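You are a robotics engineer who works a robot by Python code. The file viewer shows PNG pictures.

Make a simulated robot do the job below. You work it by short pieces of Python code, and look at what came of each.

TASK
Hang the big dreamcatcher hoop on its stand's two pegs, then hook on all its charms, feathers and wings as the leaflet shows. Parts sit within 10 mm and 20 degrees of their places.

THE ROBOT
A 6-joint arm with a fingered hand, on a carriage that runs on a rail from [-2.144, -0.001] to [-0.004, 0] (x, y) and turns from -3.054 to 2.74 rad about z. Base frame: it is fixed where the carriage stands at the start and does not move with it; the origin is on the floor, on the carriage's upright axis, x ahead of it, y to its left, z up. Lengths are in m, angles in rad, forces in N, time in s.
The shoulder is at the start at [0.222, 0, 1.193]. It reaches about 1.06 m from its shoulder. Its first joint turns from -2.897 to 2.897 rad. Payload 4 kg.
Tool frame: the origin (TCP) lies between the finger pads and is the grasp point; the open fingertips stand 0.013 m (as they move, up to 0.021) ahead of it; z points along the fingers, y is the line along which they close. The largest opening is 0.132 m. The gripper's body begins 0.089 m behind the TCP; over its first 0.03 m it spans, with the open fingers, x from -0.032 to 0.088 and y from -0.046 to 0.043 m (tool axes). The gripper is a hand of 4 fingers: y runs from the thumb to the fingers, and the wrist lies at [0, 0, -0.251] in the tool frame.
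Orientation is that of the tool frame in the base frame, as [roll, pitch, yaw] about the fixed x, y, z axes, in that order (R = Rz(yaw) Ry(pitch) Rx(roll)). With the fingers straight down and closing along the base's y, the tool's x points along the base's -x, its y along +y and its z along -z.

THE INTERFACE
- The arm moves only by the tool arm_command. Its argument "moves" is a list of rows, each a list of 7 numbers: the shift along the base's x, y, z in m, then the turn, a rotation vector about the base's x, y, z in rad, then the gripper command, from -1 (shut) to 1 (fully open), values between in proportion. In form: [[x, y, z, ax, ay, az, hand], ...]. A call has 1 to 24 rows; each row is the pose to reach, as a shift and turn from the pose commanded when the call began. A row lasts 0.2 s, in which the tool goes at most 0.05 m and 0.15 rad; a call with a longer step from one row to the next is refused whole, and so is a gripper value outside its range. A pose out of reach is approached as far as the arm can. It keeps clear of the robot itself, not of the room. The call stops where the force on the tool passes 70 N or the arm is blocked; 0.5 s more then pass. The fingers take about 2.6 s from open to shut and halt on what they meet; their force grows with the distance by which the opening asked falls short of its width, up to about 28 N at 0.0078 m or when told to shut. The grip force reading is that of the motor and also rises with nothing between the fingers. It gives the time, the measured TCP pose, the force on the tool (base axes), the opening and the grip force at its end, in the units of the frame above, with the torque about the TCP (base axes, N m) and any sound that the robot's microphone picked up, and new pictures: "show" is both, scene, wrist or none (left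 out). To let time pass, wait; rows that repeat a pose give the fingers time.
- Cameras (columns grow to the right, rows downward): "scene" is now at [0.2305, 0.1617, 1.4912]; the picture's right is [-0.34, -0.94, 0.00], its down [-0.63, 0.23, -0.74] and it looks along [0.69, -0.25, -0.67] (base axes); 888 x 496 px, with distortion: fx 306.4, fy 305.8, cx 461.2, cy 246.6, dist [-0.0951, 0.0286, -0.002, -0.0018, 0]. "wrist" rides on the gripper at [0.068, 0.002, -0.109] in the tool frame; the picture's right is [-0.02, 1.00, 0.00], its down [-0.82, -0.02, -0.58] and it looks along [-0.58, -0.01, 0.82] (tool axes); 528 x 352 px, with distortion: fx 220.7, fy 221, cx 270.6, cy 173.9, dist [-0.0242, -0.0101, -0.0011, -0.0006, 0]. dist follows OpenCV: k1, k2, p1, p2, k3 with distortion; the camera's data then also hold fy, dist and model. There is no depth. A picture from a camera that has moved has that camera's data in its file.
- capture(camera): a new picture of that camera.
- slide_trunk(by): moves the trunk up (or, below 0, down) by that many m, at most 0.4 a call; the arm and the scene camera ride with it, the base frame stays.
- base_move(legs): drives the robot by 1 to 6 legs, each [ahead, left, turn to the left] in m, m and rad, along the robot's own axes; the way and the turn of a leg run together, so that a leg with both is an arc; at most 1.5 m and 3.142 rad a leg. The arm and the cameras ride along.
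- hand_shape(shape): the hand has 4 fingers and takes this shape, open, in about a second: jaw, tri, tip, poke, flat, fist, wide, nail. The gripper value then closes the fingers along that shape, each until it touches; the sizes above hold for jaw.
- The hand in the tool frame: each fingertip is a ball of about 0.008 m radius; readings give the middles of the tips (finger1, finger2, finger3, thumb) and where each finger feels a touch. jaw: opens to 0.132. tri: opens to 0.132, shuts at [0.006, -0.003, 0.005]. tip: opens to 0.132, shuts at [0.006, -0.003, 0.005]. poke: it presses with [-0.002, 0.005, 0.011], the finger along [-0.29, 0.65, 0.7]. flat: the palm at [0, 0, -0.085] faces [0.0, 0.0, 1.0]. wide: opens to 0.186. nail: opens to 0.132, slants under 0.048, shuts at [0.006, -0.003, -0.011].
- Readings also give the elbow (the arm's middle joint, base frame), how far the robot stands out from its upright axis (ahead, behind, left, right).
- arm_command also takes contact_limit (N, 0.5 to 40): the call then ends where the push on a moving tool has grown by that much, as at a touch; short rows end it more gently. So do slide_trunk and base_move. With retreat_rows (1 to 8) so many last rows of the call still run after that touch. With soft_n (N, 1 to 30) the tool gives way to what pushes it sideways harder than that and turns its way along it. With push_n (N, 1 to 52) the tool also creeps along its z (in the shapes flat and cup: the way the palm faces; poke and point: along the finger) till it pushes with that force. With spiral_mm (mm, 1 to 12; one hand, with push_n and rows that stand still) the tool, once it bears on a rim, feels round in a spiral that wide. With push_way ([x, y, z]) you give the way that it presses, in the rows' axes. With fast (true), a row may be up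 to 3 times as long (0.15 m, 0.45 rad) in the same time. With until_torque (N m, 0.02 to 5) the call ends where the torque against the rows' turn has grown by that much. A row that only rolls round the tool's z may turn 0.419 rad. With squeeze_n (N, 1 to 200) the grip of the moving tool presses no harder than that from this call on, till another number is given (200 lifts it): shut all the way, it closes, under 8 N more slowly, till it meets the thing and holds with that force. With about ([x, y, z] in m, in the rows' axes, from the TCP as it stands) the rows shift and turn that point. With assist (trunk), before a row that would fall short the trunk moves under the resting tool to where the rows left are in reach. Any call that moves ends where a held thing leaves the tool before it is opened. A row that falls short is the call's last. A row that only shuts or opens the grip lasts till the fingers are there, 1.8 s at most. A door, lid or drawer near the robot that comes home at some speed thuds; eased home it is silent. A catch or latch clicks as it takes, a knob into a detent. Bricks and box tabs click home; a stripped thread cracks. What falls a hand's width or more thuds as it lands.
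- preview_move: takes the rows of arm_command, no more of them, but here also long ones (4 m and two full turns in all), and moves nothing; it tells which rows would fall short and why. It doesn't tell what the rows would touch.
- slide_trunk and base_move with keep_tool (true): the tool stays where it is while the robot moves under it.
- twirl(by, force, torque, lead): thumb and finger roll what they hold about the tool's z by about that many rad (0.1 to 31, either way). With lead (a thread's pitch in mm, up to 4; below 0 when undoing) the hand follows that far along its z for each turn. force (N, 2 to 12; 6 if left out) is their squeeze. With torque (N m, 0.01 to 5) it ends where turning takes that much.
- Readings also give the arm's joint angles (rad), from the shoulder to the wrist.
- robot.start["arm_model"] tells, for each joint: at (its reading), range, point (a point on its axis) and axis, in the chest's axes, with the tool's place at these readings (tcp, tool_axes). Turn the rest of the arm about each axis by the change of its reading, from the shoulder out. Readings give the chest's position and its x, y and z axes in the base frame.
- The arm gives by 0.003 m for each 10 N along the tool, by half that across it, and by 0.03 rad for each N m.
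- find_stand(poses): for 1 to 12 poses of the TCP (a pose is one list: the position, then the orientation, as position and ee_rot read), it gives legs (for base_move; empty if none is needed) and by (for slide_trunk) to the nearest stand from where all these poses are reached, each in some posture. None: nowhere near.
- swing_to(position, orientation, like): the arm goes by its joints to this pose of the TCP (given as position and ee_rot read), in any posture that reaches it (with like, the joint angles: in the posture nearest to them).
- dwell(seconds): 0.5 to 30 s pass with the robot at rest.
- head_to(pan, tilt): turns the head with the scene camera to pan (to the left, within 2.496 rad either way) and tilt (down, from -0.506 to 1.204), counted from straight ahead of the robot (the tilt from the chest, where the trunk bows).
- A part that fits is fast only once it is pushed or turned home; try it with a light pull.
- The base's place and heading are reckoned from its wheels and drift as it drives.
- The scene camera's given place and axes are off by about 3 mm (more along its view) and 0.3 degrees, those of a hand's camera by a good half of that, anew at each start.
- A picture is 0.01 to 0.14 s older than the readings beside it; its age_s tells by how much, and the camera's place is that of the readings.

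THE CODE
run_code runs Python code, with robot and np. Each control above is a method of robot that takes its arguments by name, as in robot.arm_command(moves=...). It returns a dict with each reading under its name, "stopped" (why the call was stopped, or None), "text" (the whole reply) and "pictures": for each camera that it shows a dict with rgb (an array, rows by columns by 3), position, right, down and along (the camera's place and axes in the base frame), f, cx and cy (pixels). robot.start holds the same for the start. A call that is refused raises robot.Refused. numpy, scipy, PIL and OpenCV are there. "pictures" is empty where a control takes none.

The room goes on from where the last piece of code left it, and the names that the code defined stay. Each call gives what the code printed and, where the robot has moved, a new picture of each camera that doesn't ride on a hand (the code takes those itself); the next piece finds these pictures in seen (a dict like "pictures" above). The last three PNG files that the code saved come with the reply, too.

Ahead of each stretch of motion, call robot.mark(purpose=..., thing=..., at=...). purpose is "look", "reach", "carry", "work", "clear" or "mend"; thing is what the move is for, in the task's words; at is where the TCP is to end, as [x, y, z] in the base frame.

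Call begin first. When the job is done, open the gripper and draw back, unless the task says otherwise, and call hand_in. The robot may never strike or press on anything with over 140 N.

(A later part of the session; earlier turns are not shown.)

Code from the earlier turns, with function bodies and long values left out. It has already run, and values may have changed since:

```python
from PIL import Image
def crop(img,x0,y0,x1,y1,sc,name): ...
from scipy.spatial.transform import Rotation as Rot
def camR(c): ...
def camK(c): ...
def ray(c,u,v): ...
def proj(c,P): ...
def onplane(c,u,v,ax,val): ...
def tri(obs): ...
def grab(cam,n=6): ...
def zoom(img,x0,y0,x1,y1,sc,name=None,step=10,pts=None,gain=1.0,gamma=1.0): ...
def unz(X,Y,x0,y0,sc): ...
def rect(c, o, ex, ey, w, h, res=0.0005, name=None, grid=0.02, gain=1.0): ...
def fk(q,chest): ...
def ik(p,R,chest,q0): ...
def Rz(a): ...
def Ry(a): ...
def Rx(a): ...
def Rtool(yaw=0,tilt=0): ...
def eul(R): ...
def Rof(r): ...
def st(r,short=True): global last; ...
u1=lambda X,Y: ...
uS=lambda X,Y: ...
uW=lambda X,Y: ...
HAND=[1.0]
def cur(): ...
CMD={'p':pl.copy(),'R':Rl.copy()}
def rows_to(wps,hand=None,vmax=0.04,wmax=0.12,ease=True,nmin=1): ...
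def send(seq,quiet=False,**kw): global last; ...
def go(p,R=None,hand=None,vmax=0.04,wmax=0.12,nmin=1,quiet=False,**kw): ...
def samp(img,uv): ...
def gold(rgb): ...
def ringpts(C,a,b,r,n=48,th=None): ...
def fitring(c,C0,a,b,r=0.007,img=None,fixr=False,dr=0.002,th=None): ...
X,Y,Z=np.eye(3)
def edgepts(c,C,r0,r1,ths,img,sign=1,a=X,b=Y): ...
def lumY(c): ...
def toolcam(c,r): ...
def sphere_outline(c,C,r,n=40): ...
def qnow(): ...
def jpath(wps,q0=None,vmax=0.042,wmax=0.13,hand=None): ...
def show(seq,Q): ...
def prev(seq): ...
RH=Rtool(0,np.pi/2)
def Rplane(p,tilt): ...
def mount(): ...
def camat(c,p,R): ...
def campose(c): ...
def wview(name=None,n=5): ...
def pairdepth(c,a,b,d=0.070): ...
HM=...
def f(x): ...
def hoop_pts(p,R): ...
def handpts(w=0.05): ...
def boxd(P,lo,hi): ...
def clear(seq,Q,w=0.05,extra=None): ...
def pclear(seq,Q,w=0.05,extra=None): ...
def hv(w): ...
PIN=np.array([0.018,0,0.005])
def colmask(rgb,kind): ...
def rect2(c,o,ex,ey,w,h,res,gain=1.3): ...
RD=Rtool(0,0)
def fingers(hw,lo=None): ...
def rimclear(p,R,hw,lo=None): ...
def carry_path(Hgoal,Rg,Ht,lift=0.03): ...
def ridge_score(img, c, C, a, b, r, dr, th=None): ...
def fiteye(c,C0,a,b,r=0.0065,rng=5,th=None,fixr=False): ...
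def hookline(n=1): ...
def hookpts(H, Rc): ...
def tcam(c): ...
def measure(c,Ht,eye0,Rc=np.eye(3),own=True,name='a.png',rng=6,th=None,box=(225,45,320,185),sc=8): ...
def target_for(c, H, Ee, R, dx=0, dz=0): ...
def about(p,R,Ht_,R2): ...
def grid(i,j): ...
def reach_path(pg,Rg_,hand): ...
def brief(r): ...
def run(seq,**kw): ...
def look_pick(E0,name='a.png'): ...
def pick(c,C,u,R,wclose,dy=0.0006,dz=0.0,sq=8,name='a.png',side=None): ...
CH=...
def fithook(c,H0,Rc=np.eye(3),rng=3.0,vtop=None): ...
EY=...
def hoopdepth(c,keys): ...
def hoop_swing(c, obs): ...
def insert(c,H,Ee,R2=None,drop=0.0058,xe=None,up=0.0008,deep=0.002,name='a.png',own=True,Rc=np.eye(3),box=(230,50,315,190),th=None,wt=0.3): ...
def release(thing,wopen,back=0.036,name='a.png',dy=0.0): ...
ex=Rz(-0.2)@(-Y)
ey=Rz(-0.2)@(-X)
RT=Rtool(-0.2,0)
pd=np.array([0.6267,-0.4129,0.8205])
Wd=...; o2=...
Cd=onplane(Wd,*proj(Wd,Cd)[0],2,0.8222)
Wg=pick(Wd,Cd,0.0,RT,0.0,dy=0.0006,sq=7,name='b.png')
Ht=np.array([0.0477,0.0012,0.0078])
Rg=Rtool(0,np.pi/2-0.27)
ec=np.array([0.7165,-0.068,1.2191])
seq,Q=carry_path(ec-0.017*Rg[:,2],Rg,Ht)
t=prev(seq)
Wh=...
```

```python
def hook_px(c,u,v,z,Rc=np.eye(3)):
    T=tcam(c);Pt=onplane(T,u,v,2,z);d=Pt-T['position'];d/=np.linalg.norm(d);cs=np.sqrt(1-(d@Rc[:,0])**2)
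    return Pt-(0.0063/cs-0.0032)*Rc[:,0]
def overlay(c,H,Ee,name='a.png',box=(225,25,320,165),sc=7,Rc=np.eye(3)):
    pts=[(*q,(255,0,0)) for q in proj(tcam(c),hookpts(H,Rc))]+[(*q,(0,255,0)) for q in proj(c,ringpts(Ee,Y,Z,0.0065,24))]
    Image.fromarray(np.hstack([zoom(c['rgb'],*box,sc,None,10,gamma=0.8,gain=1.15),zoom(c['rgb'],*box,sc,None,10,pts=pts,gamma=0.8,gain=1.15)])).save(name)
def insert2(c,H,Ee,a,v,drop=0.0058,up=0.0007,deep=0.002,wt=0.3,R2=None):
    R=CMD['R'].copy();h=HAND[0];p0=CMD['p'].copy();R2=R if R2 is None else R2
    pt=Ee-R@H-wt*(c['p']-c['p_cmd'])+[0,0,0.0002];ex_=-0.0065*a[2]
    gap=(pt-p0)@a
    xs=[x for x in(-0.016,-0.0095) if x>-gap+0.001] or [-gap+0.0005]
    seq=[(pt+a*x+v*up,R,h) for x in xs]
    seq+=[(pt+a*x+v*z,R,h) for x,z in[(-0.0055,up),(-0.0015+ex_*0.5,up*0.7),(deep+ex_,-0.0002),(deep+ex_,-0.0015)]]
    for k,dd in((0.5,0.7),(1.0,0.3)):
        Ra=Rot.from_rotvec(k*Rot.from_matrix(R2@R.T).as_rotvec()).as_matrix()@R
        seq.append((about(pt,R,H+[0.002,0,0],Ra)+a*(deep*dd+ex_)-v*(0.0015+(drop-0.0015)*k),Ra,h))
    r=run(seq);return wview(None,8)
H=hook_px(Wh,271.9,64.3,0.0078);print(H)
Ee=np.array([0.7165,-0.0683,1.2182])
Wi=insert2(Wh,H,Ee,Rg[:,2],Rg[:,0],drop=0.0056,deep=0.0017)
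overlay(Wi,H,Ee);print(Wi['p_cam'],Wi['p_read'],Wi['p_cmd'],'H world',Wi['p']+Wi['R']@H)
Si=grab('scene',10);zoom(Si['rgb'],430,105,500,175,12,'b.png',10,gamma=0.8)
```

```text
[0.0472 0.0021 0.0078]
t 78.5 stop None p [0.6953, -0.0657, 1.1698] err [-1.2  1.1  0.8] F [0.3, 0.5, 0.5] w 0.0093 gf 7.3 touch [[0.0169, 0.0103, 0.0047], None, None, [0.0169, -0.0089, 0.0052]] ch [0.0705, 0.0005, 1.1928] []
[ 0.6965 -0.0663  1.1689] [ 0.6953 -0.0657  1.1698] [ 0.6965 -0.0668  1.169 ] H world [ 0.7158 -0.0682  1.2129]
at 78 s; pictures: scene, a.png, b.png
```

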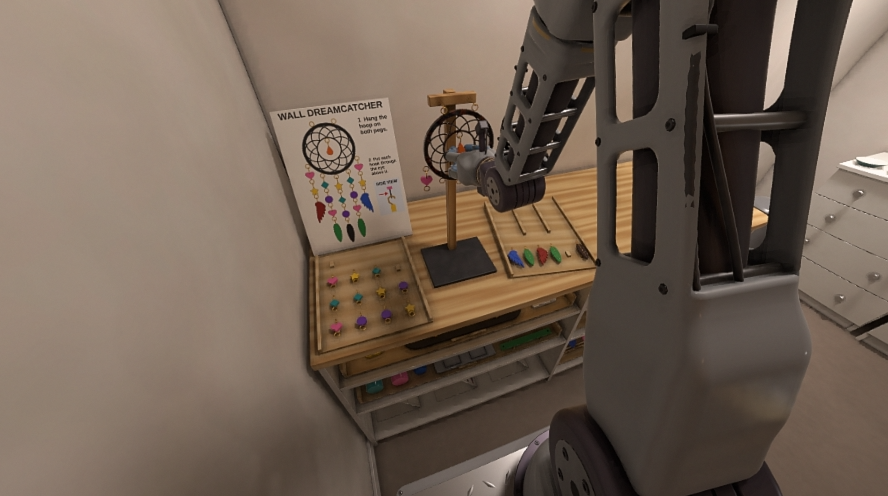

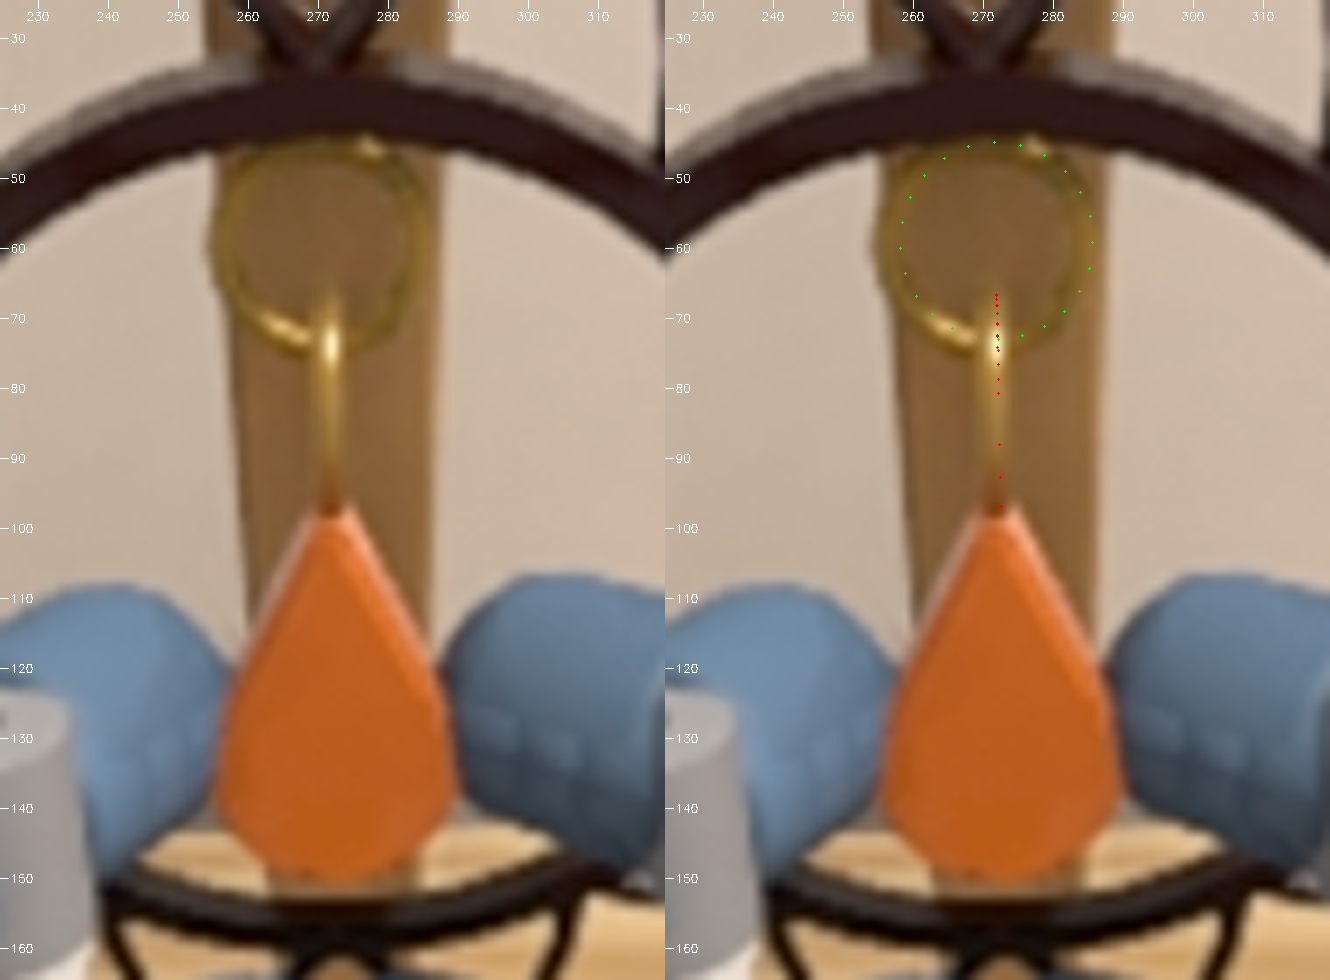

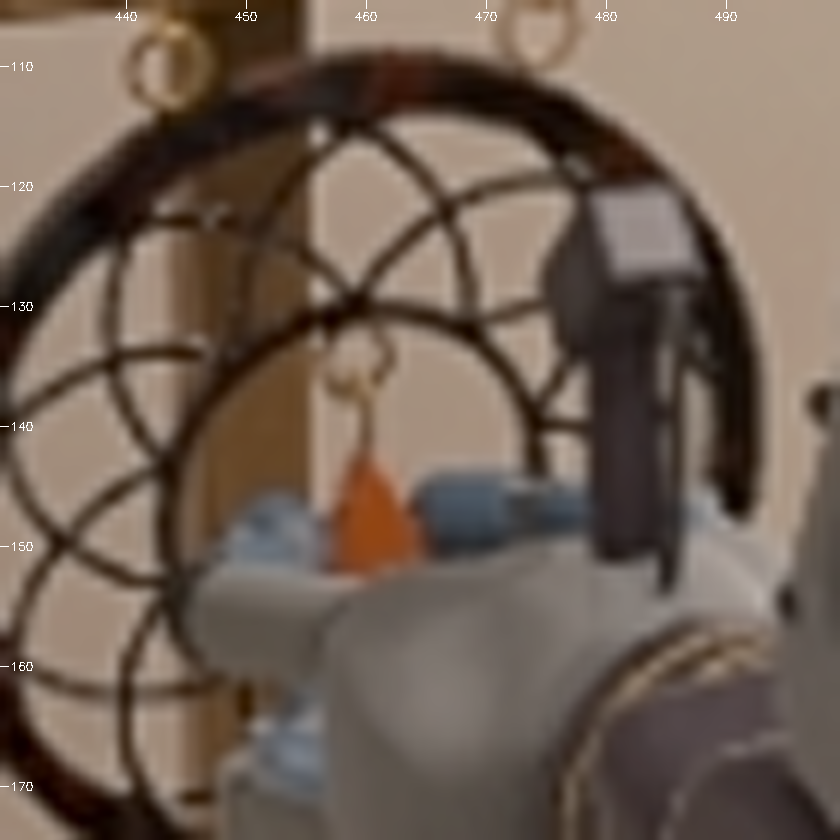

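```python
def release(thing,wopen,back=0.036,name='a.png',d0=(0,0,0),box=(60,0,480,260)):
    p1=CMD['p']+np.array(d0)*1e-3;R=CMD['R'].copy();b=-R[:,2]*0.5-X*0.5;b/=np.linalg.norm(b)
    robot.mark(purpose='clear',thing=thing,at=(p1+back*b).tolist())
    seq=[(p1,R,HAND[0])] if np.abs(d0).max()>0 else []
    seq+=[(p1,R,hv(wopen))]+[(p1+b*back*a,R,hv(wopen)) for a in(0.1,0.32,0.66,1.0)]
    r=run(seq)
    c=wview(None,2)
    if name: zoom(c['rgb'],*box,3,name,50,gamma=0.8)
    return c
Wr=release('orange drop charm',0.028,d0=(0.8,0.4,-0.6),back=0.033)
```

```text
t 81.1 stop None p [0.6643, -0.067, 1.1733] err [-0.3 -0.6  0.4] F [0.4, 0.9, 0.4] w 0.0267 gf 0.0 touch None ch [0.0705, 0.0005, 1.1929] []
at 81 s; pictures: scene, a.png
```

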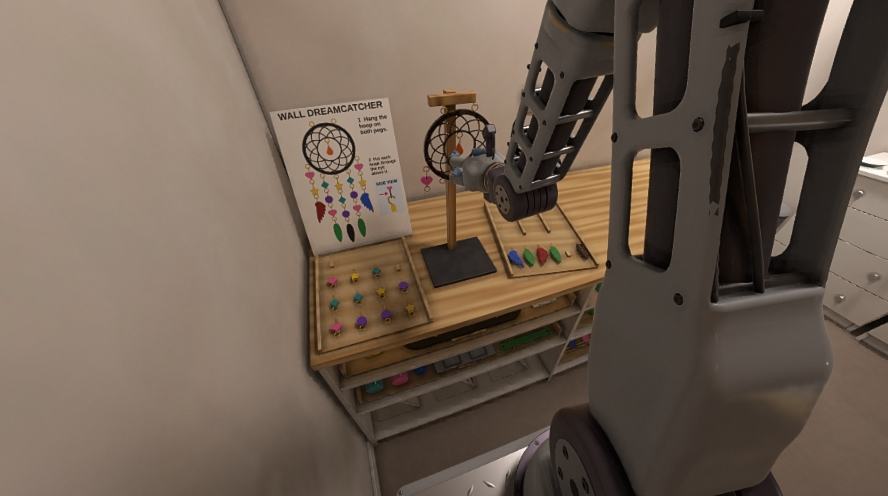

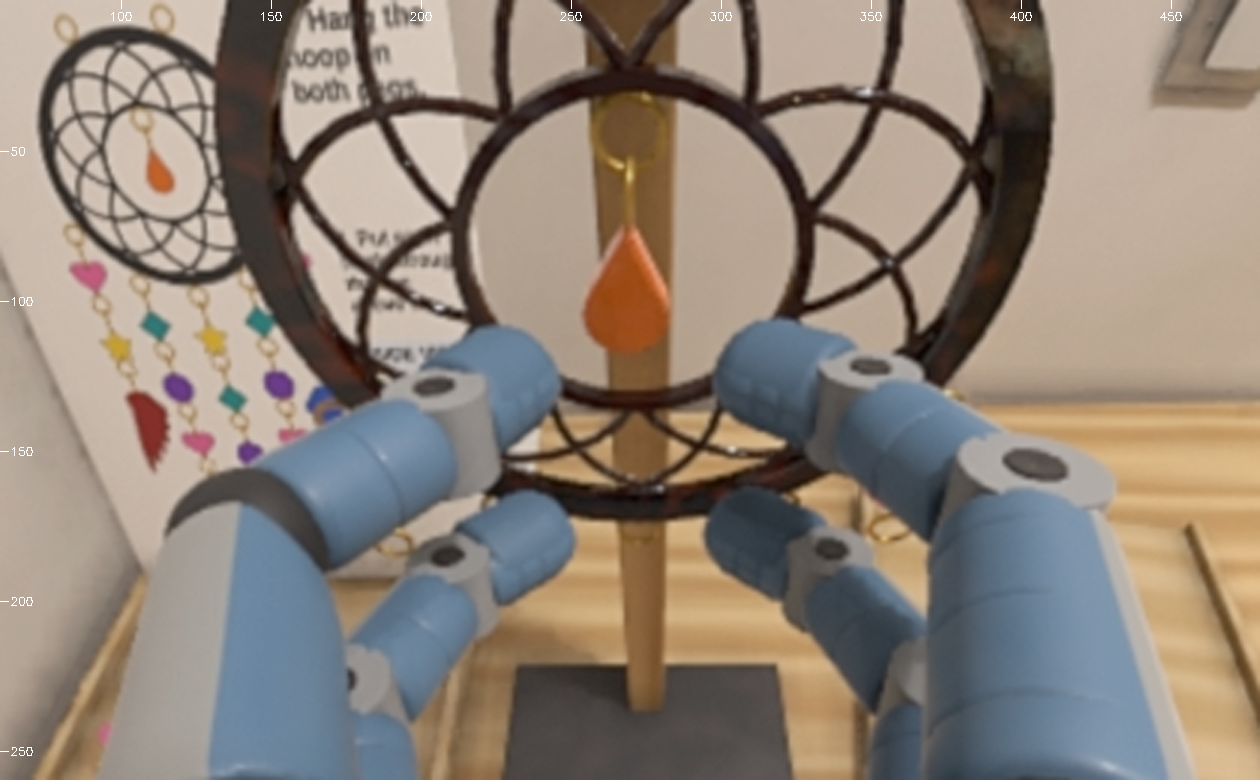

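```python
def goto_pick(thing,E0,u,wopen,R=None,h=0.024):
    R=RD if R is None else R
    pin=E0+u*R[:,0]
    robot.mark(purpose='reach',thing=thing,at=(pin-R@PIN).tolist())
    seq,Q=reach_path(pin+[0,0,h]-R@PIN,R,hv(wopen));c=clear(seq,Q,wopen);t=prev(seq)
    print(len(seq),t[:24].replace('\n',' '),{k:int(v.min()*1000) for k,v in c.items() if v.min()<0.04})
    assert t.startswith('every'),t
    assert c['dream'].min()>0.005 and c['wall'].min()>0.01,c
    return run(seq)
goto_pick('teal diamond charm',grid(2,1),0.0205,0.034)
Wp,Cp=look_pick(grid(2,1))
```

```text
16 every row is in reach fi {'dream': 18, 'table': 8}
t 84.8 stop None p [0.7335, 0.1818, 0.8472] err [ 0.6  0.6 -1.3] F [0.1, -0.4, 0.4] w 0.0318 gf 0.1 touch None ch [0.0705, 0.0005, 1.1929] []
eye [0.7299 0.1823 0.8195] 0.0066 0.59 shift [-0.5  1.1  0. ] pose-cmd [ 0.5  0.9 -0.6]
at 85 s; pictures: scene, a.png
```

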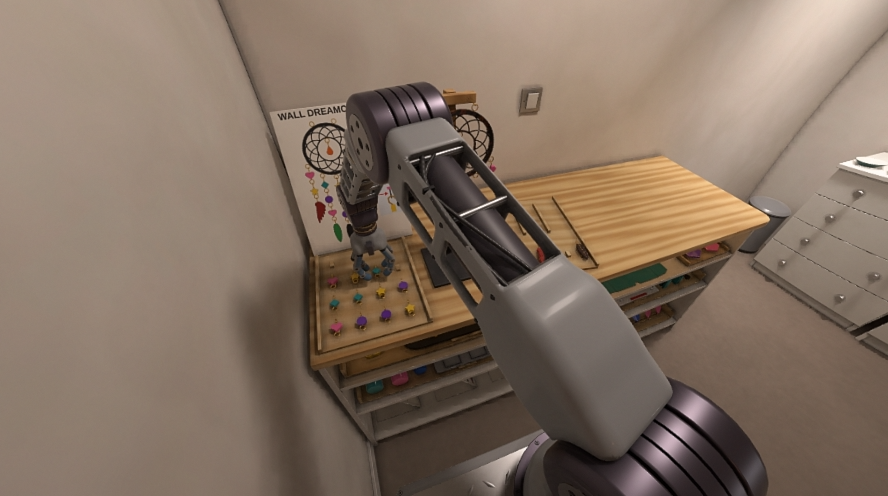

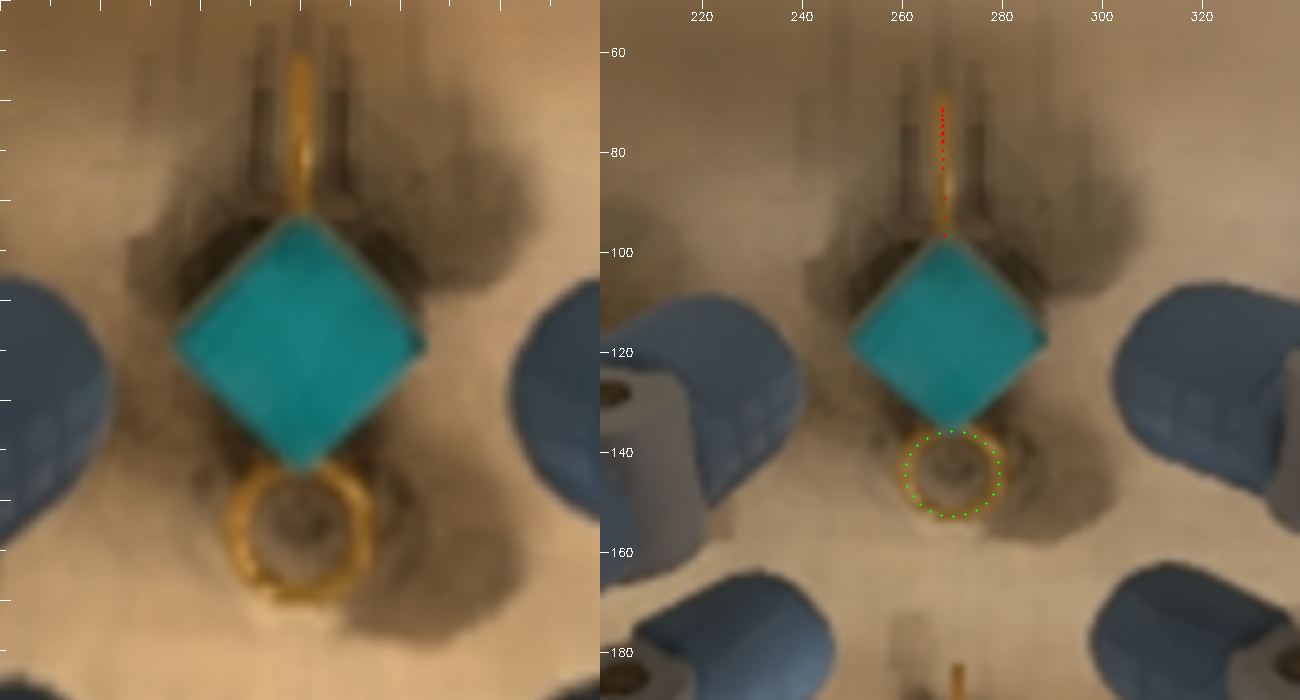

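```python
PIN=np.array([0.0183,0,0.005])
Wg=pick(Wp,Cp,0.0202,RD,0.0,dy=0.0006,sq=7,name=None)
Hd=np.array([0.0183+0.0248,0.0008,0.0055])
H,_=measure(Wg,Hd,None,name='a.png',box=(225,55,320,195),sc=6)
```

```text
t 86.0 stop None p [0.7313, 0.181, 0.8241] err [-0.3 -1.4 -0.7] F [-0.7, -0.1, 0.9] w 0.0318 gf 0.1 touch None ch [0.0705, 0.0004, 1.1928] []
t 87.1 stop None p [0.7313, 0.1809, 0.8242] err [-0.3 -1.5 -0.6] F [-0.4, -0.4, 0.2] w 0.0172 gf 0.0 touch [[0.0187, 0.013, 0.0051], None, None, [0.0189, -0.0126, 0.0055]] ch [0.0705, 0.0005, 1.1928] []
[[0.017, 0.0201, 0.0048], [-0.0181, 0.0079, 0.0051], [-0.0181, -0.0091, 0.0045], [0.019, -0.0192, 0.0049]]
  top px [270.2  72.6]
hook [0.0443 0.0012 0.0055] dH mm [1.2 0.4 0. ] scores 0.83 0.28
own eye [-0.0018  0.0013  0.0055] 0.0065 0.71 len 0.0461
at 87 s; pictures: scene, a.png
```

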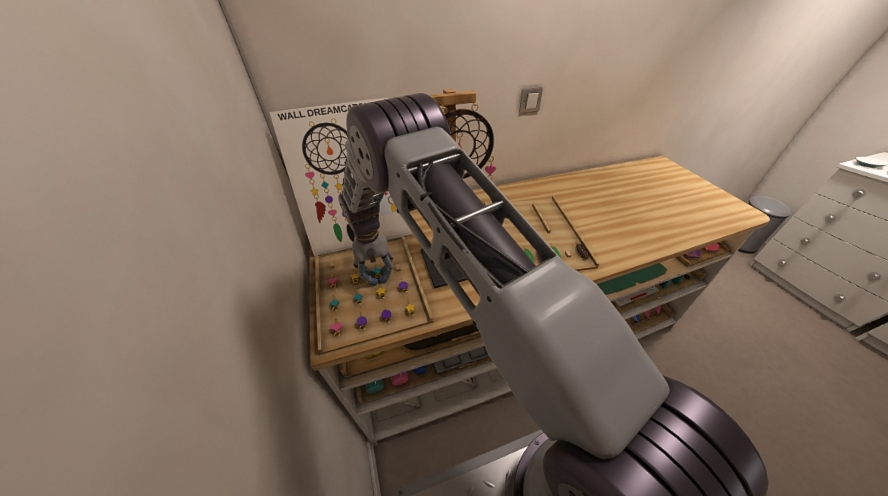

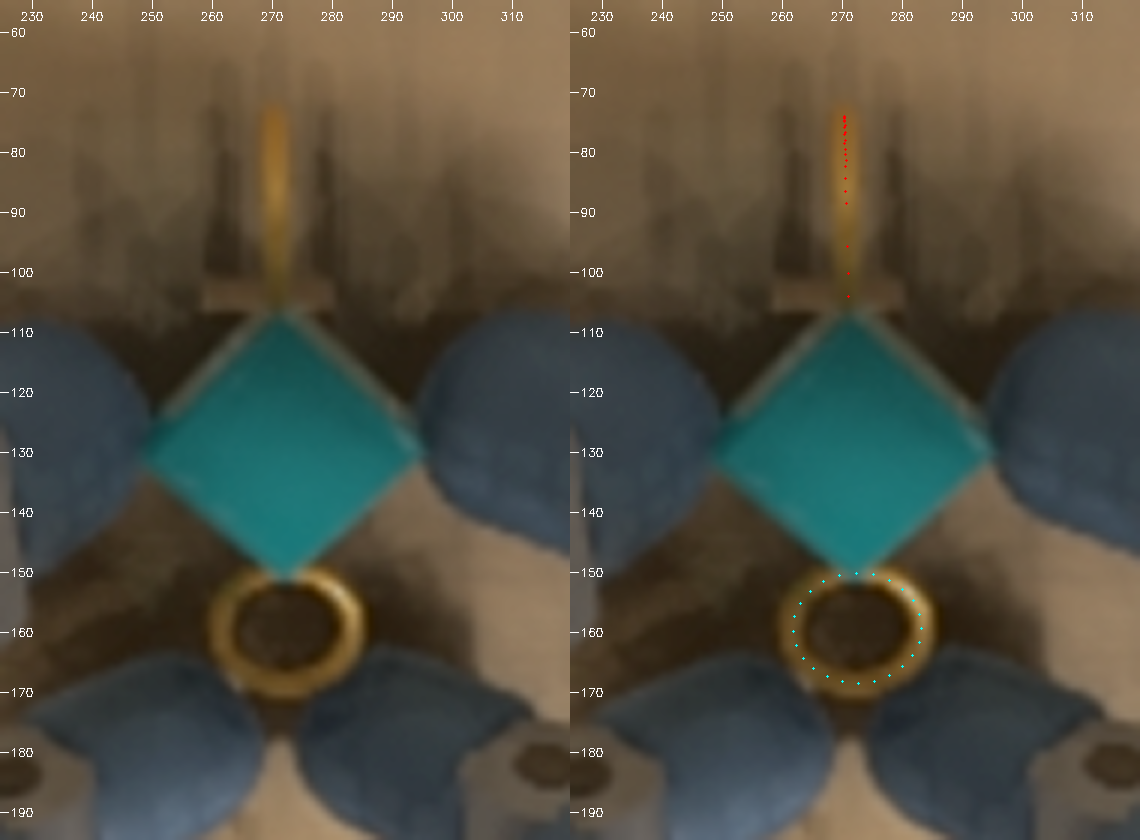

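```python
def carry(thing,E0,Ht,Rg=None,so=0.016,extra=None,lift=0.03):
    Rg=RH if Rg is None else Rg
    robot.mark(purpose='carry',thing=thing,at=(E0-[0,0,0.0065]-Rg@Ht).tolist())
    seq,Q=carry_path(E0-so*Rg[:,2],Rg,Ht,lift)
    ex_=np.array([[Ht[0],Ht[1],Ht[2],0.006]]) if extra is None else np.vstack([[Ht[0],Ht[1],Ht[2],0.006],extra])
    c=clear(seq,Q,0.025,ex_)
    p0,R0,h=CMD['p'].copy(),CMD['R'].copy(),HAND[0]
    pl_=seq[-1][0]
    seq=[(p0,R0,h),(p0+[0,0,0.004],R0,h)]+seq[:-1]+[(pl_-0.003*Rg[:,2],Rg,h),(pl_,Rg,h)]
    t=prev(seq);print(len(seq),t[:24].replace('\n',' '),'dream',(c['dream']*1000).round().astype(int).tolist())
    assert t.startswith('every'),t
    assert c['dream'][:-2].min()>0.006 and c['wall'].min()>0.01,c
    r=run(seq);print(r['fingertips'])
    c=wview(None,8);print('pose-cmd',(1e3*(c['p_cam']-c['p_cmd'])).round(1),(1e3*(c['p_read']-c['p_cmd'])).round(1));return c
Ht=np.array([0.0438,0.0012,0.0048])
for k in EY: EY[k][0]=0.7175
Wh=carry('teal diamond charm',EY['e2'],Ht)
H,Ee=measure(Wh,Ht,EY['e2'],box=(228,40,318,180),sc=7);hoopdepth(Wh,['e1','e2','e3','e4','e5'])
```

```text
20 every row is in reach fi dream [76, 75, 73, 73, 77, 77, 82, 89, 88, 78, 66, 50, 30, 18, 23, 9, -2]
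t 91.5 stop None p [0.6975, -0.023, 1.0642] err [ 0.8 -0.2  0. ] F [0.2, 0.5, 0.2] w 0.0151 gf 3.3 touch [[0.0198, 0.0136, 0.0051], None, None, [0.0192, -0.0132, 0.0051]] ch [0.0706, 0.0004, 1.1928] []
[[0.0181, 0.0188, 0.005], [-0.018, 0.0051, 0.0053], [-0.0178, -0.0068, 0.0052], [0.0186, -0.0192, 0.0057]]
pose-cmd [ 0.5 -0.4 -0.1] [ 0.8 -0.2  0. ]
  top px [269.2  72.2]
hook [0.0446 0.0007 0.0048] dH mm [ 0.8 -0.5  0. ] scores 0.68 0.24
own eye [-0.0005  0.0019  0.0048] 0.0064 0.46 len 0.0452
target eye [ 0.7175 -0.0248  1.1084] 0.0066 0.66 shift mm [ 0.  -0.8  0.4]
eye-hook mm [15.3 -1.  -0.4]
   e1 [0.7175 0.0164 1.1488] 0.0071 0.02
   e2 [ 0.7175 -0.0248  1.1084] 0.0066 0.66
   e3 [ 0.7175 -0.0688  1.0971] 0.0068 0.61
   e4 [ 0.7175 -0.1138  1.1079] 0.0067 0.76
   e5 [ 0.7175 -0.1523  1.1467] 0.0058 0.27
  scale 0.9925 plane x 0.7155
at 92 s; pictures: scene, a.png
```

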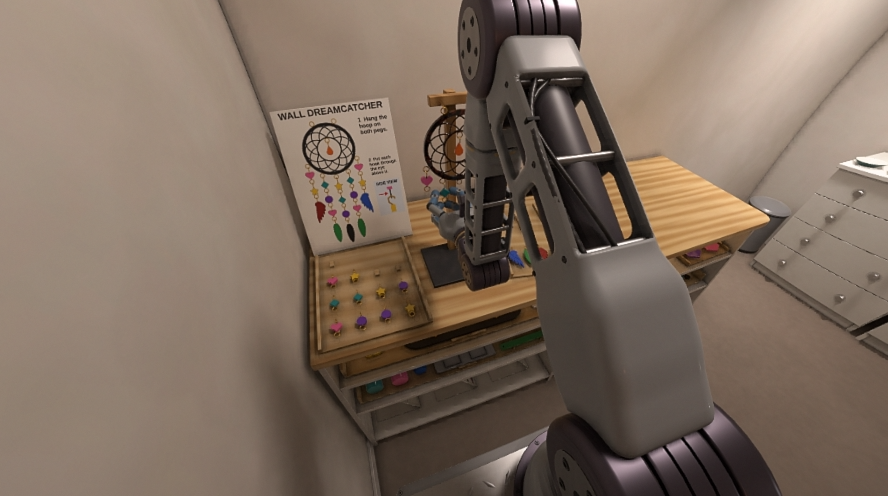

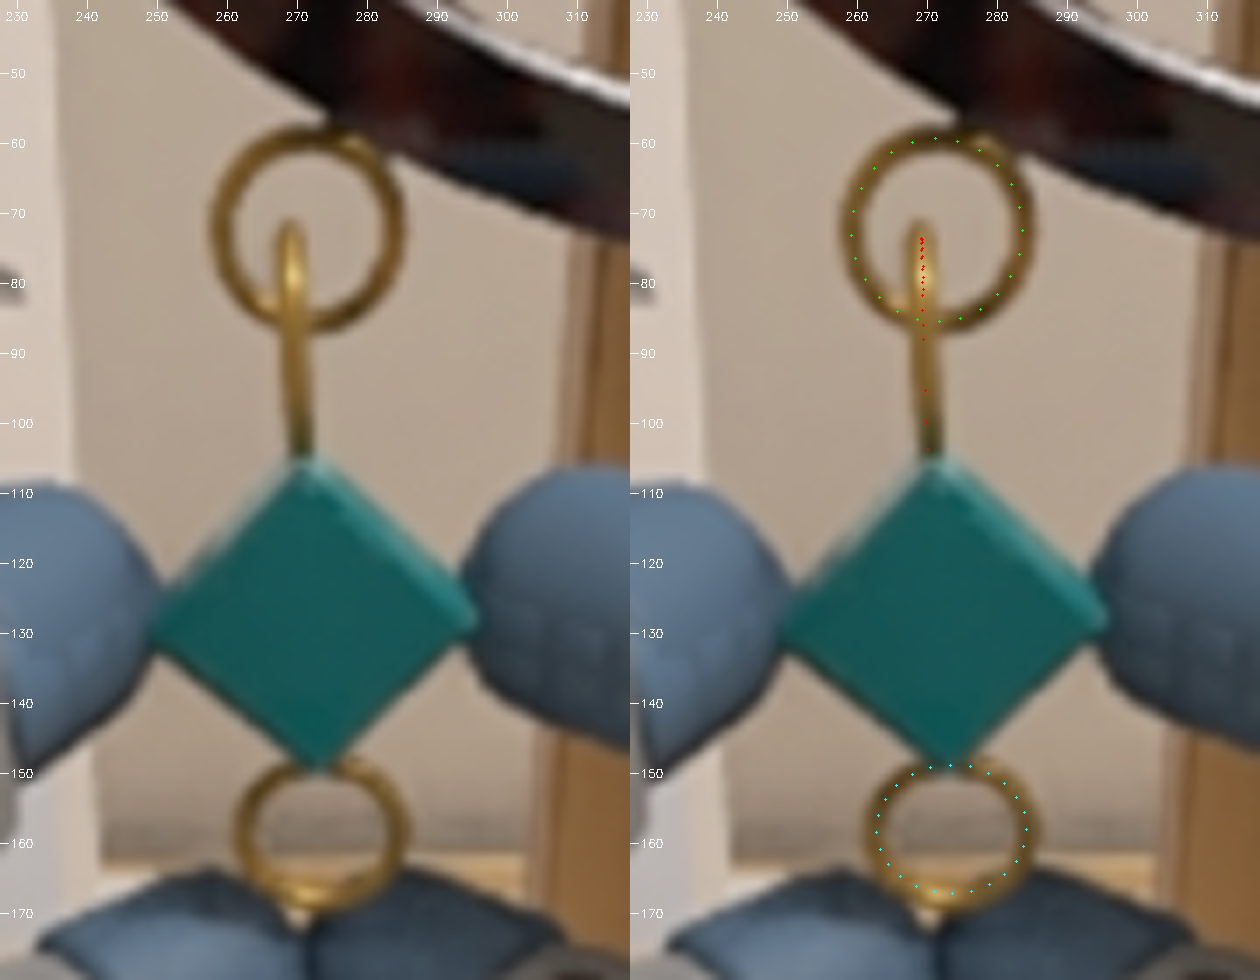

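```python
def hoopdepth(c,keys,x0=0.7165):
    o={k:fiteye(c,np.r_[x0,EY[k][1:]],Y,Z,rng=4) for k in keys}
    ks=[k for k in keys if o[k][2]>0.35]
    if len(ks)<2: print('  too few');return
    A=np.array([o[k][0][1:] for k in ks]);B=np.array([[HM[k][1],HM[k][0]] for k in ks])
    s=np.sqrt(((B-B.mean(0))**2).sum()/((A-A.mean(0))**2).sum());d=x0-c['position'][0]
    print('  ',ks,'plane x',round(c['position'][0]+d*s,4))
def atx(c,E,x): return onplane(c,*proj(c,E)[0],0,x)
Ee=atx(Wh,Ee,0.7168)
Wi=insert2(Wh,H,Ee,X,Z)
H2,E2=measure(Wi,H,Ee,box=(228,40,318,180),sc=6,rng=4);hoopdepth(Wi,['e2','e3','e4'])
```

```text
t 93.4 stop None p [0.7121, -0.0239, 1.057] err [-0.3  0.1 -1.3] F [-0.6, 0.2, 0.2] w 0.0151 gf 3.0 touch [[0.0198, 0.0131, 0.0044], None, None, [0.0195, -0.0129, 0.0046]] ch [0.0706, 0.0005, 1.1928] []
  top px [268.9  72.4]
hook [0.0445 0.0006 0.0048] dH mm [-0.1 -0.1  0. ] scores 0.58 0.29
own eye [-0.0006  0.0019  0.0048] 0.0065 0.48 len 0.0451
target eye [ 0.7168 -0.0247  1.1078] 0.0067 0.82 shift mm [ 0.   0.1 -0.8]
eye-hook mm [-0.3 -0.2  5.9]
   ['e2', 'e3', 'e4'] plane x 0.715
at 93 s; pictures: scene, a.png
```

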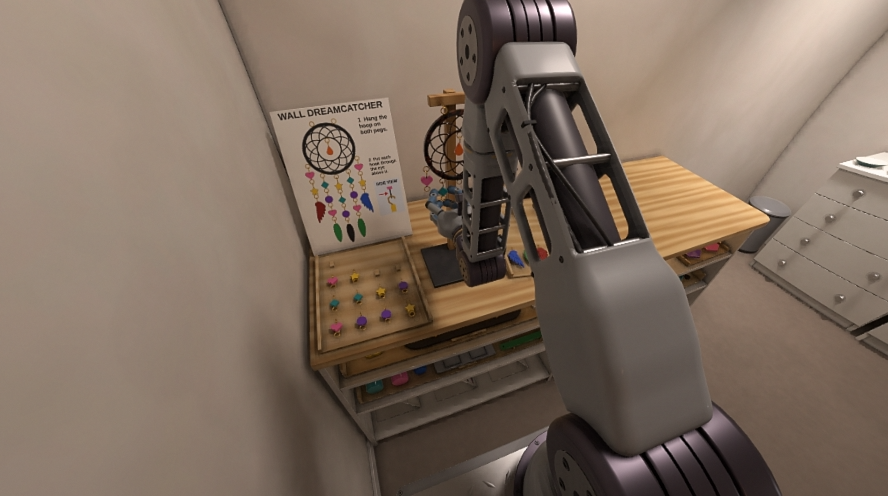

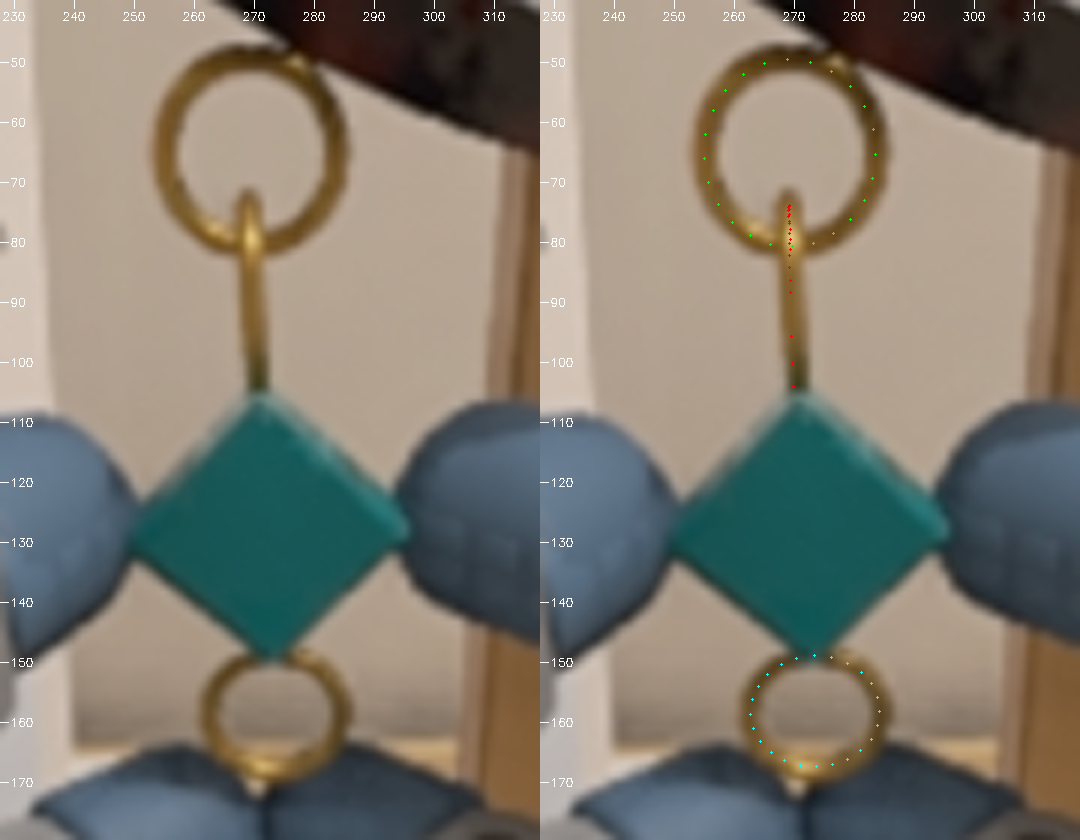

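```python
Wr=release('teal diamond charm',0.033,name='b.png')
goto_pick('teal diamond charm',grid(1,2),0.0202,0.033)
Wp,Cp=look_pick(grid(1,2))
```

```text
t 95.9 stop None p [0.676, -0.0244, 1.0568] err [-0.4 -0.4 -1.5] F [-0.7, -0.1, -0.4] w 0.0331 gf 0.0 touch None ch [0.0705, 0.0005, 1.1928] []
16 every row is in reach fi {'dream': 0, 'table': 8}
Traceback (most recent call last):
  File "code69", line 3, in <module>
    goto_pick('teal diamond charm',grid(1,2),0.0202,0.033)
    ~~~~~~~~~^^^^^^^^^^^^^^^^^^^^^^^^^^^^^^^^^^^^^^^^^^^^^
  File "code65", line 9, in goto_pick
    assert c['dream'].min()>0.005 and c['wall'].min()>0.01,c
           ^^^^^^^^^^^^^^^^^^^^^^^^^^^^^^^^^^^^^^^^^^^^^^^
AssertionError: {'dream': array([0.0132, 0.0047, 0.0007, 0.0019, 0.0142, 0.0341, 0.055 , 0.0757, 0.0919, 0.1054, 0.1168, 0.1297, 0.1407, 0.1534, 0.1578, 0.1556]), 'stand': array([0.1645, 0.1511, 0.1471, 0.1523, 0.164 , 0.1802, 0.1991, 0.2056, 0.1999, 0.1927, 0.1873, 0.1862, 0.1903, 0.1979, 0.2018, 0.2014]), 'post': array([0.0759, 0.0751, 0.0849, 0.1007, 0.1194, 0.1395, 0.1597, 0.1793, 0.1964, 0.2093, 0.2219, 0.2351, 0.2462, 0.2572, 0.2607, 0.2586]), 'wall': array([0.3494, 0.3348, 0.3175, 0.2977, 0.2795, 0.2626, 0.247 , 0.2325, 0.216 , 0.1976, 0.178 , 0.1575, 0.1333, 0.1008, 0.0867, 0.0876]), 'table': array([0.186 , 0.1961, 0.1864, 0.1694, 0.1505, 0.1312, 0.1124, 0.0949, 0.0795, 0.0676, 0.06  , 0.0561, 0.0545, 0.0498, 0.0242, 0.0085]), 'leaflet': array([0.2466, 0.2377, 0.234 , 0.2332, 0.2386, 0.2482, 0.2614, 0.2764, 0.2858, 0.2839, 0.2702, 0.2553, 0.2392, 0.2185, 0.1987, 0.1953])}
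at 96 s; pictures: scene, b.png
```

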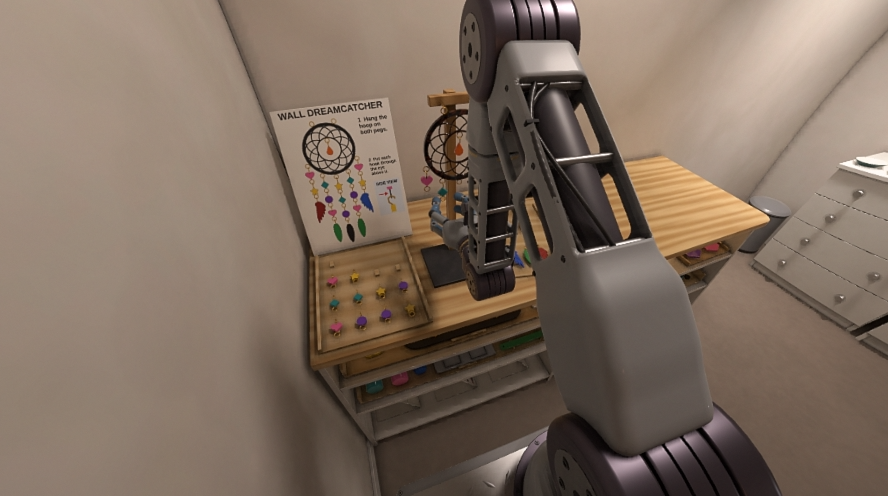

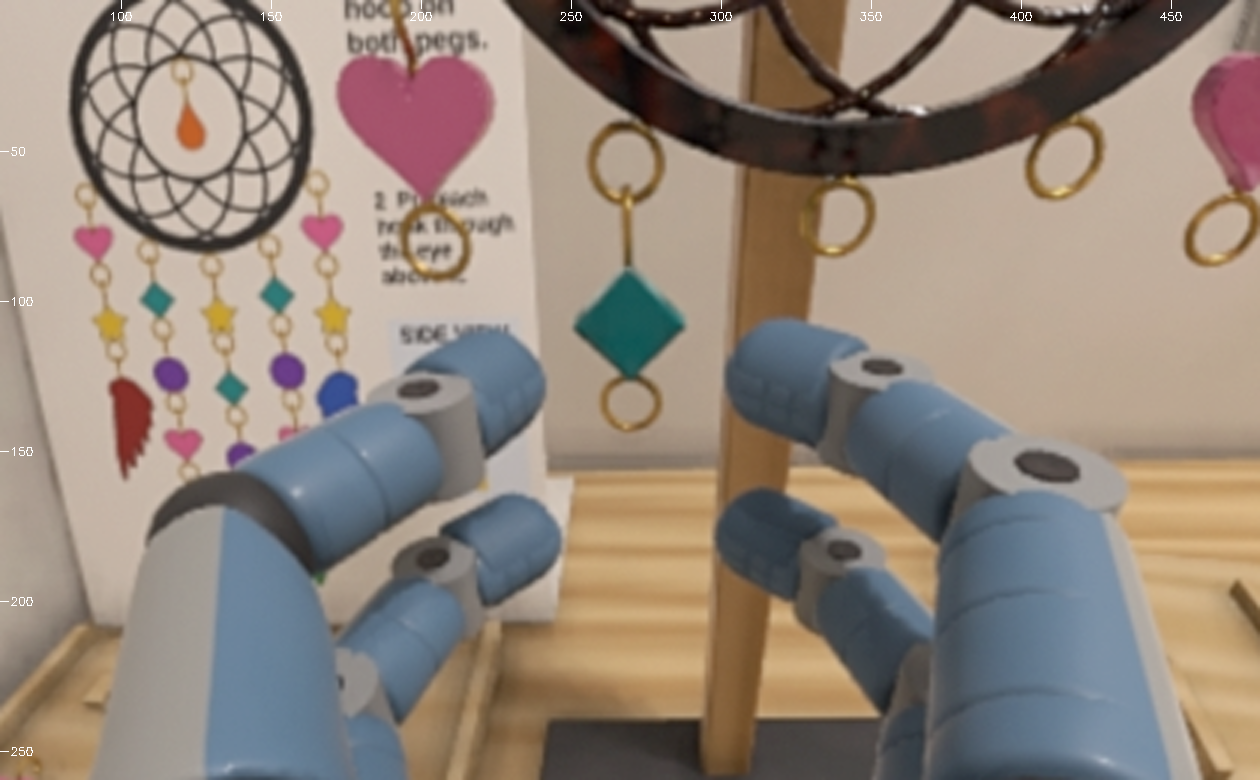

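```python
def reach_path(pg,Rg_,hand):
    p0=CMD['p'].copy();R0=CMD['R'].copy()
    far=pg[0]>0.68
    ym=p0[1]*0.3+pg[1]*0.7 if far else p0[1]*0.45+pg[1]*0.55
    if far and abs(ym+0.0675)<0.17: ym=-0.0675+np.sign(pg[1]+0.0675)*0.17
    xm=min(0.64,pg[0]+0.03) if abs(ym+0.0675)<0.22 else min(0.69,(p0[0]+pg[0])/2)
    pm=np.array([xm,ym,max(0.895,0.5*p0[2]+0.5*pg[2])]);az=np.arctan2(pm[1]-CH[1],pm[0]-CH[0]);ag=np.arctan2(pg[1],pg[0]-CH[0])
    g=[-ag,1.1,0,1.3,0,0.8,1.57+ag+np.arctan2(-Rg_[1,0],Rg_[0,0])]
    Rm=Rtool(az,0.75)
    p1=p0+0.3*(pm-p0);p1[0]=min(p0[0]-0.012,0.662);R1=Rot.from_rotvec(0.3*Rot.from_matrix(Rm@R0.T).as_rotvec()).as_matrix()@R0
    return jpath([(p1,R1,None,hand),(pm,Rm,[-az,0.7,0,2.1,0,-0.3,1.57],hand),(pg+[-0.008,0,0.028],Rg_,g,hand),(pg,Rg_,g,hand)])
goto_pick('teal diamond charm',grid(1,2),0.0202,0.033)
Wp,Cp=look_pick(grid(1,2))
```

```text
16 every row is in reach fi {'dream': 20, 'table': 8}
t 99.5 stop None p [0.6501, 0.2447, 0.8488] err [ 0.4 -0.7  0.3] F [-1.0, 0.1, -0.1] w 0.0331 gf 0.1 touch None ch [0.0704, 0.0005, 1.1929] []
eye [0.6473 0.2445 0.8195] 0.0066 0.54 shift [-0.5 -0.9  0. ] pose-cmd [ 0.3 -0.7  0.2]
at 99 s; pictures: scene, a.png
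```

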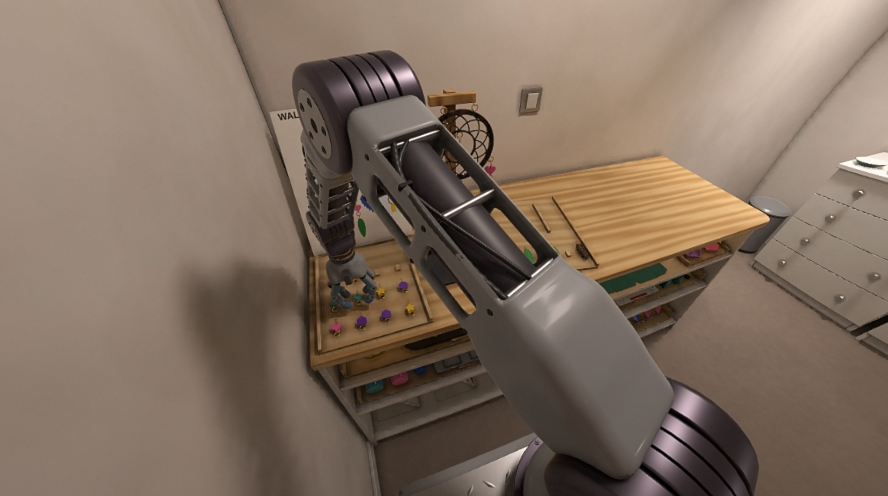

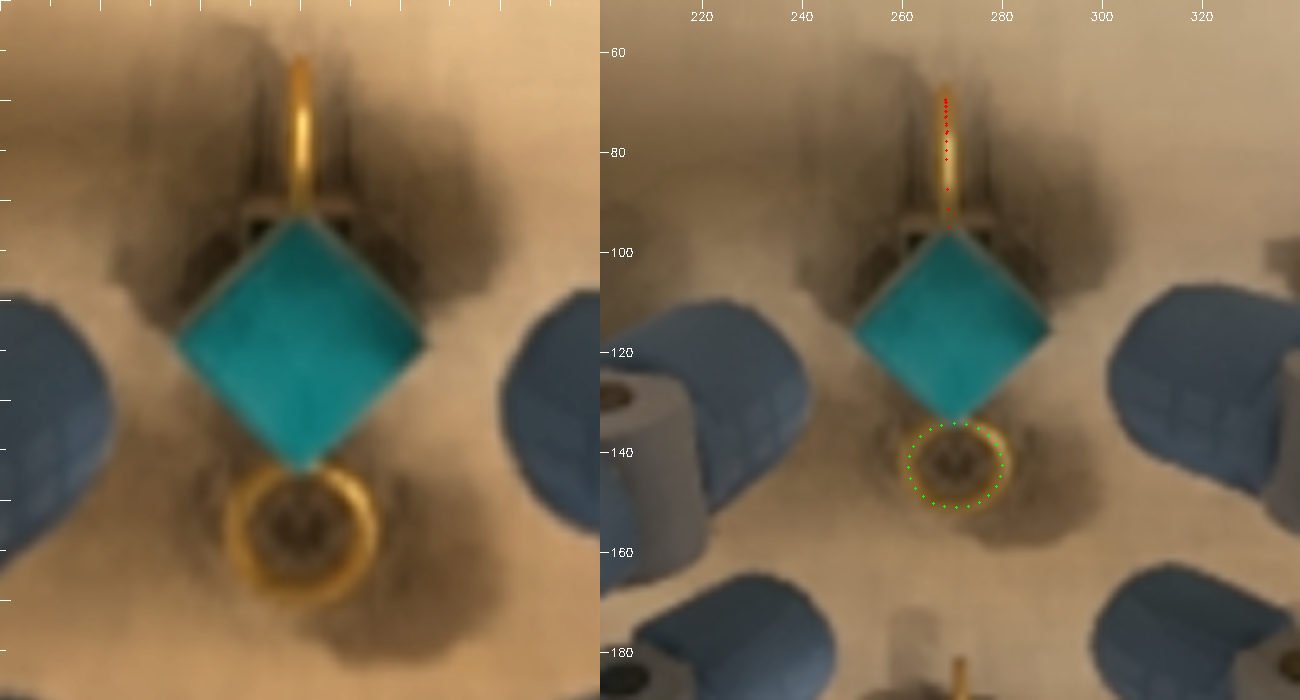

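```python
def grip_ok(c,Hn,tol=0.003):
    t=last.get('touch');assert t and t[0] is not None and t[3] is not None,t
    T=tcam(c);Ce,re,se=fiteye(T,Hn-0.045*X,X,Y,rng=3.5);print('own eye',Ce,round(re,4),round(se,2))
    assert np.linalg.norm(Ce-(Hn-0.045*X))<tol
    return Ce+0.045*X
for k in EY: EY[k][0]=0.7165
Wg=pick(Wp,Cp,0.0205,RD,0.0,dy=0.0006,sq=7,name='b.png')
Ht=grip_ok(Wg,np.array([0.0432,0.001,0.005]))
Wh=carry('teal diamond charm',EY['e4'],Ht)
H,Ee=measure(Wh,Ht,EY['e4'],box=(228,40,318,180),sc=7);hoopdepth(Wh,['e2','e3','e4'])
```

```text
t 100.7 stop None p [0.6507, 0.2456, 0.8241] err [ 1.3  0.1 -0.3] F [-0.1, -0.4, 0.1] w 0.0331 gf 0.1 touch None ch [0.0705, 0.0005, 1.1928] []
t 101.8 stop None p [0.6514, 0.2453, 0.8251] err [ 2.  -0.2  0.7] F [-0.5, 0.8, 0.1] w 0.0194 gf 0.1 touch None ch [0.0705, 0.0005, 1.1928] []
[[0.0173, 0.0194, 0.0051], [-0.0181, 0.0122, 0.0054], [-0.0175, -0.0123, 0.0058], [0.0185, -0.0211, 0.0052]]
Traceback (most recent call last):
  File "code71", line 9, in <module>
    Ht=grip_ok(Wg,np.array([0.0432,0.001,0.005]))
  File "code71", line 3, in grip_ok
    t=last.get('touch');assert t and t[0] is not None and t[3] is not None,t
                               ^^^^^^^^^^^^^^^^^^^^^^^^^^^^^^^^^^^^^^^^^^^
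AssertionError: None
at 102 s; pictures: scene, b.png
```

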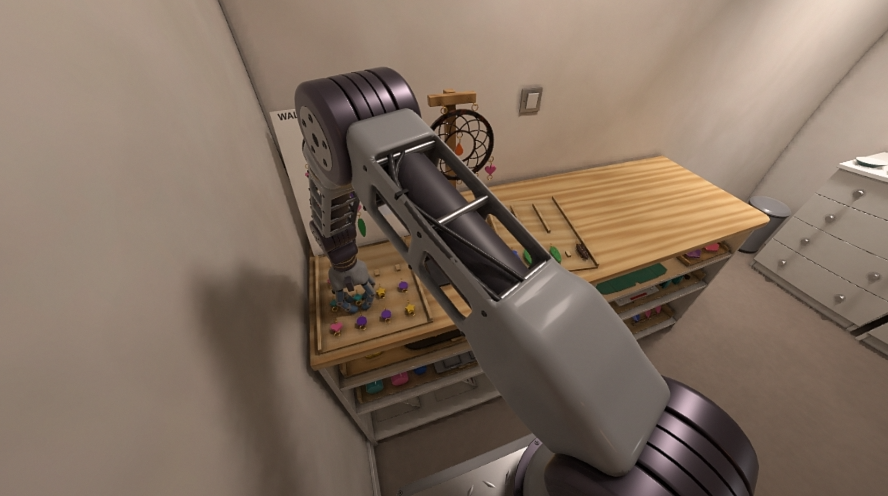

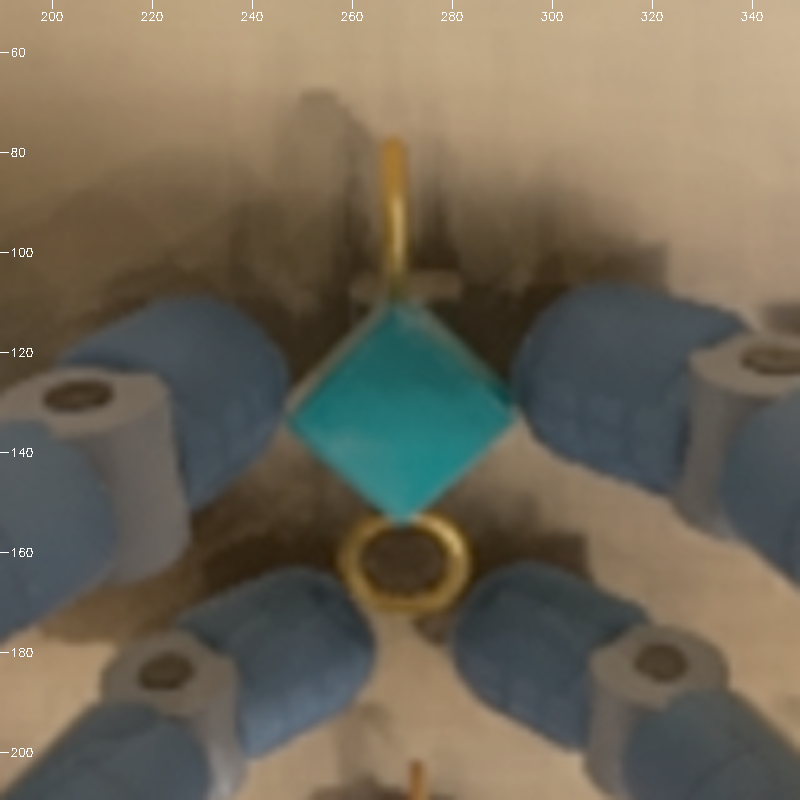

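```python
r=run([(CMD['p'].copy(),RD,-1.0)]*2);print(r['fingertips'])
Wg=wview(None,4)
H,_=measure(Wg,np.array([0.042,0.0,0.0055]),None,name='a.png',box=(225,55,320,195),sc=6)
```

```text
t 102.7 stop None p [0.6514, 0.2452, 0.8251] err [ 2.  -0.3  0.7] F [0.1, -0.6, 0.7] w 0.013 gf 3.1 touch [[0.0169, 0.0059, 0.0043], None, None, None] ch [0.0705, 0.0004, 1.1928] []
[[0.0181, 0.012, 0.003], [-0.0187, 0.0048, 0.0047], [-0.018, -0.006, 0.0053], [0.0177, -0.0145, 0.0034]]
  top px [271.4  70.2]
hook [0.0454 0.0018 0.0055] dH mm [3.4 1.8 0. ] scores 0.15 0.01
own eye [-0.0042 -0.0005  0.0055] 0.0062 0.1 len 0.0496
at 103 s; pictures: scene, a.png
```

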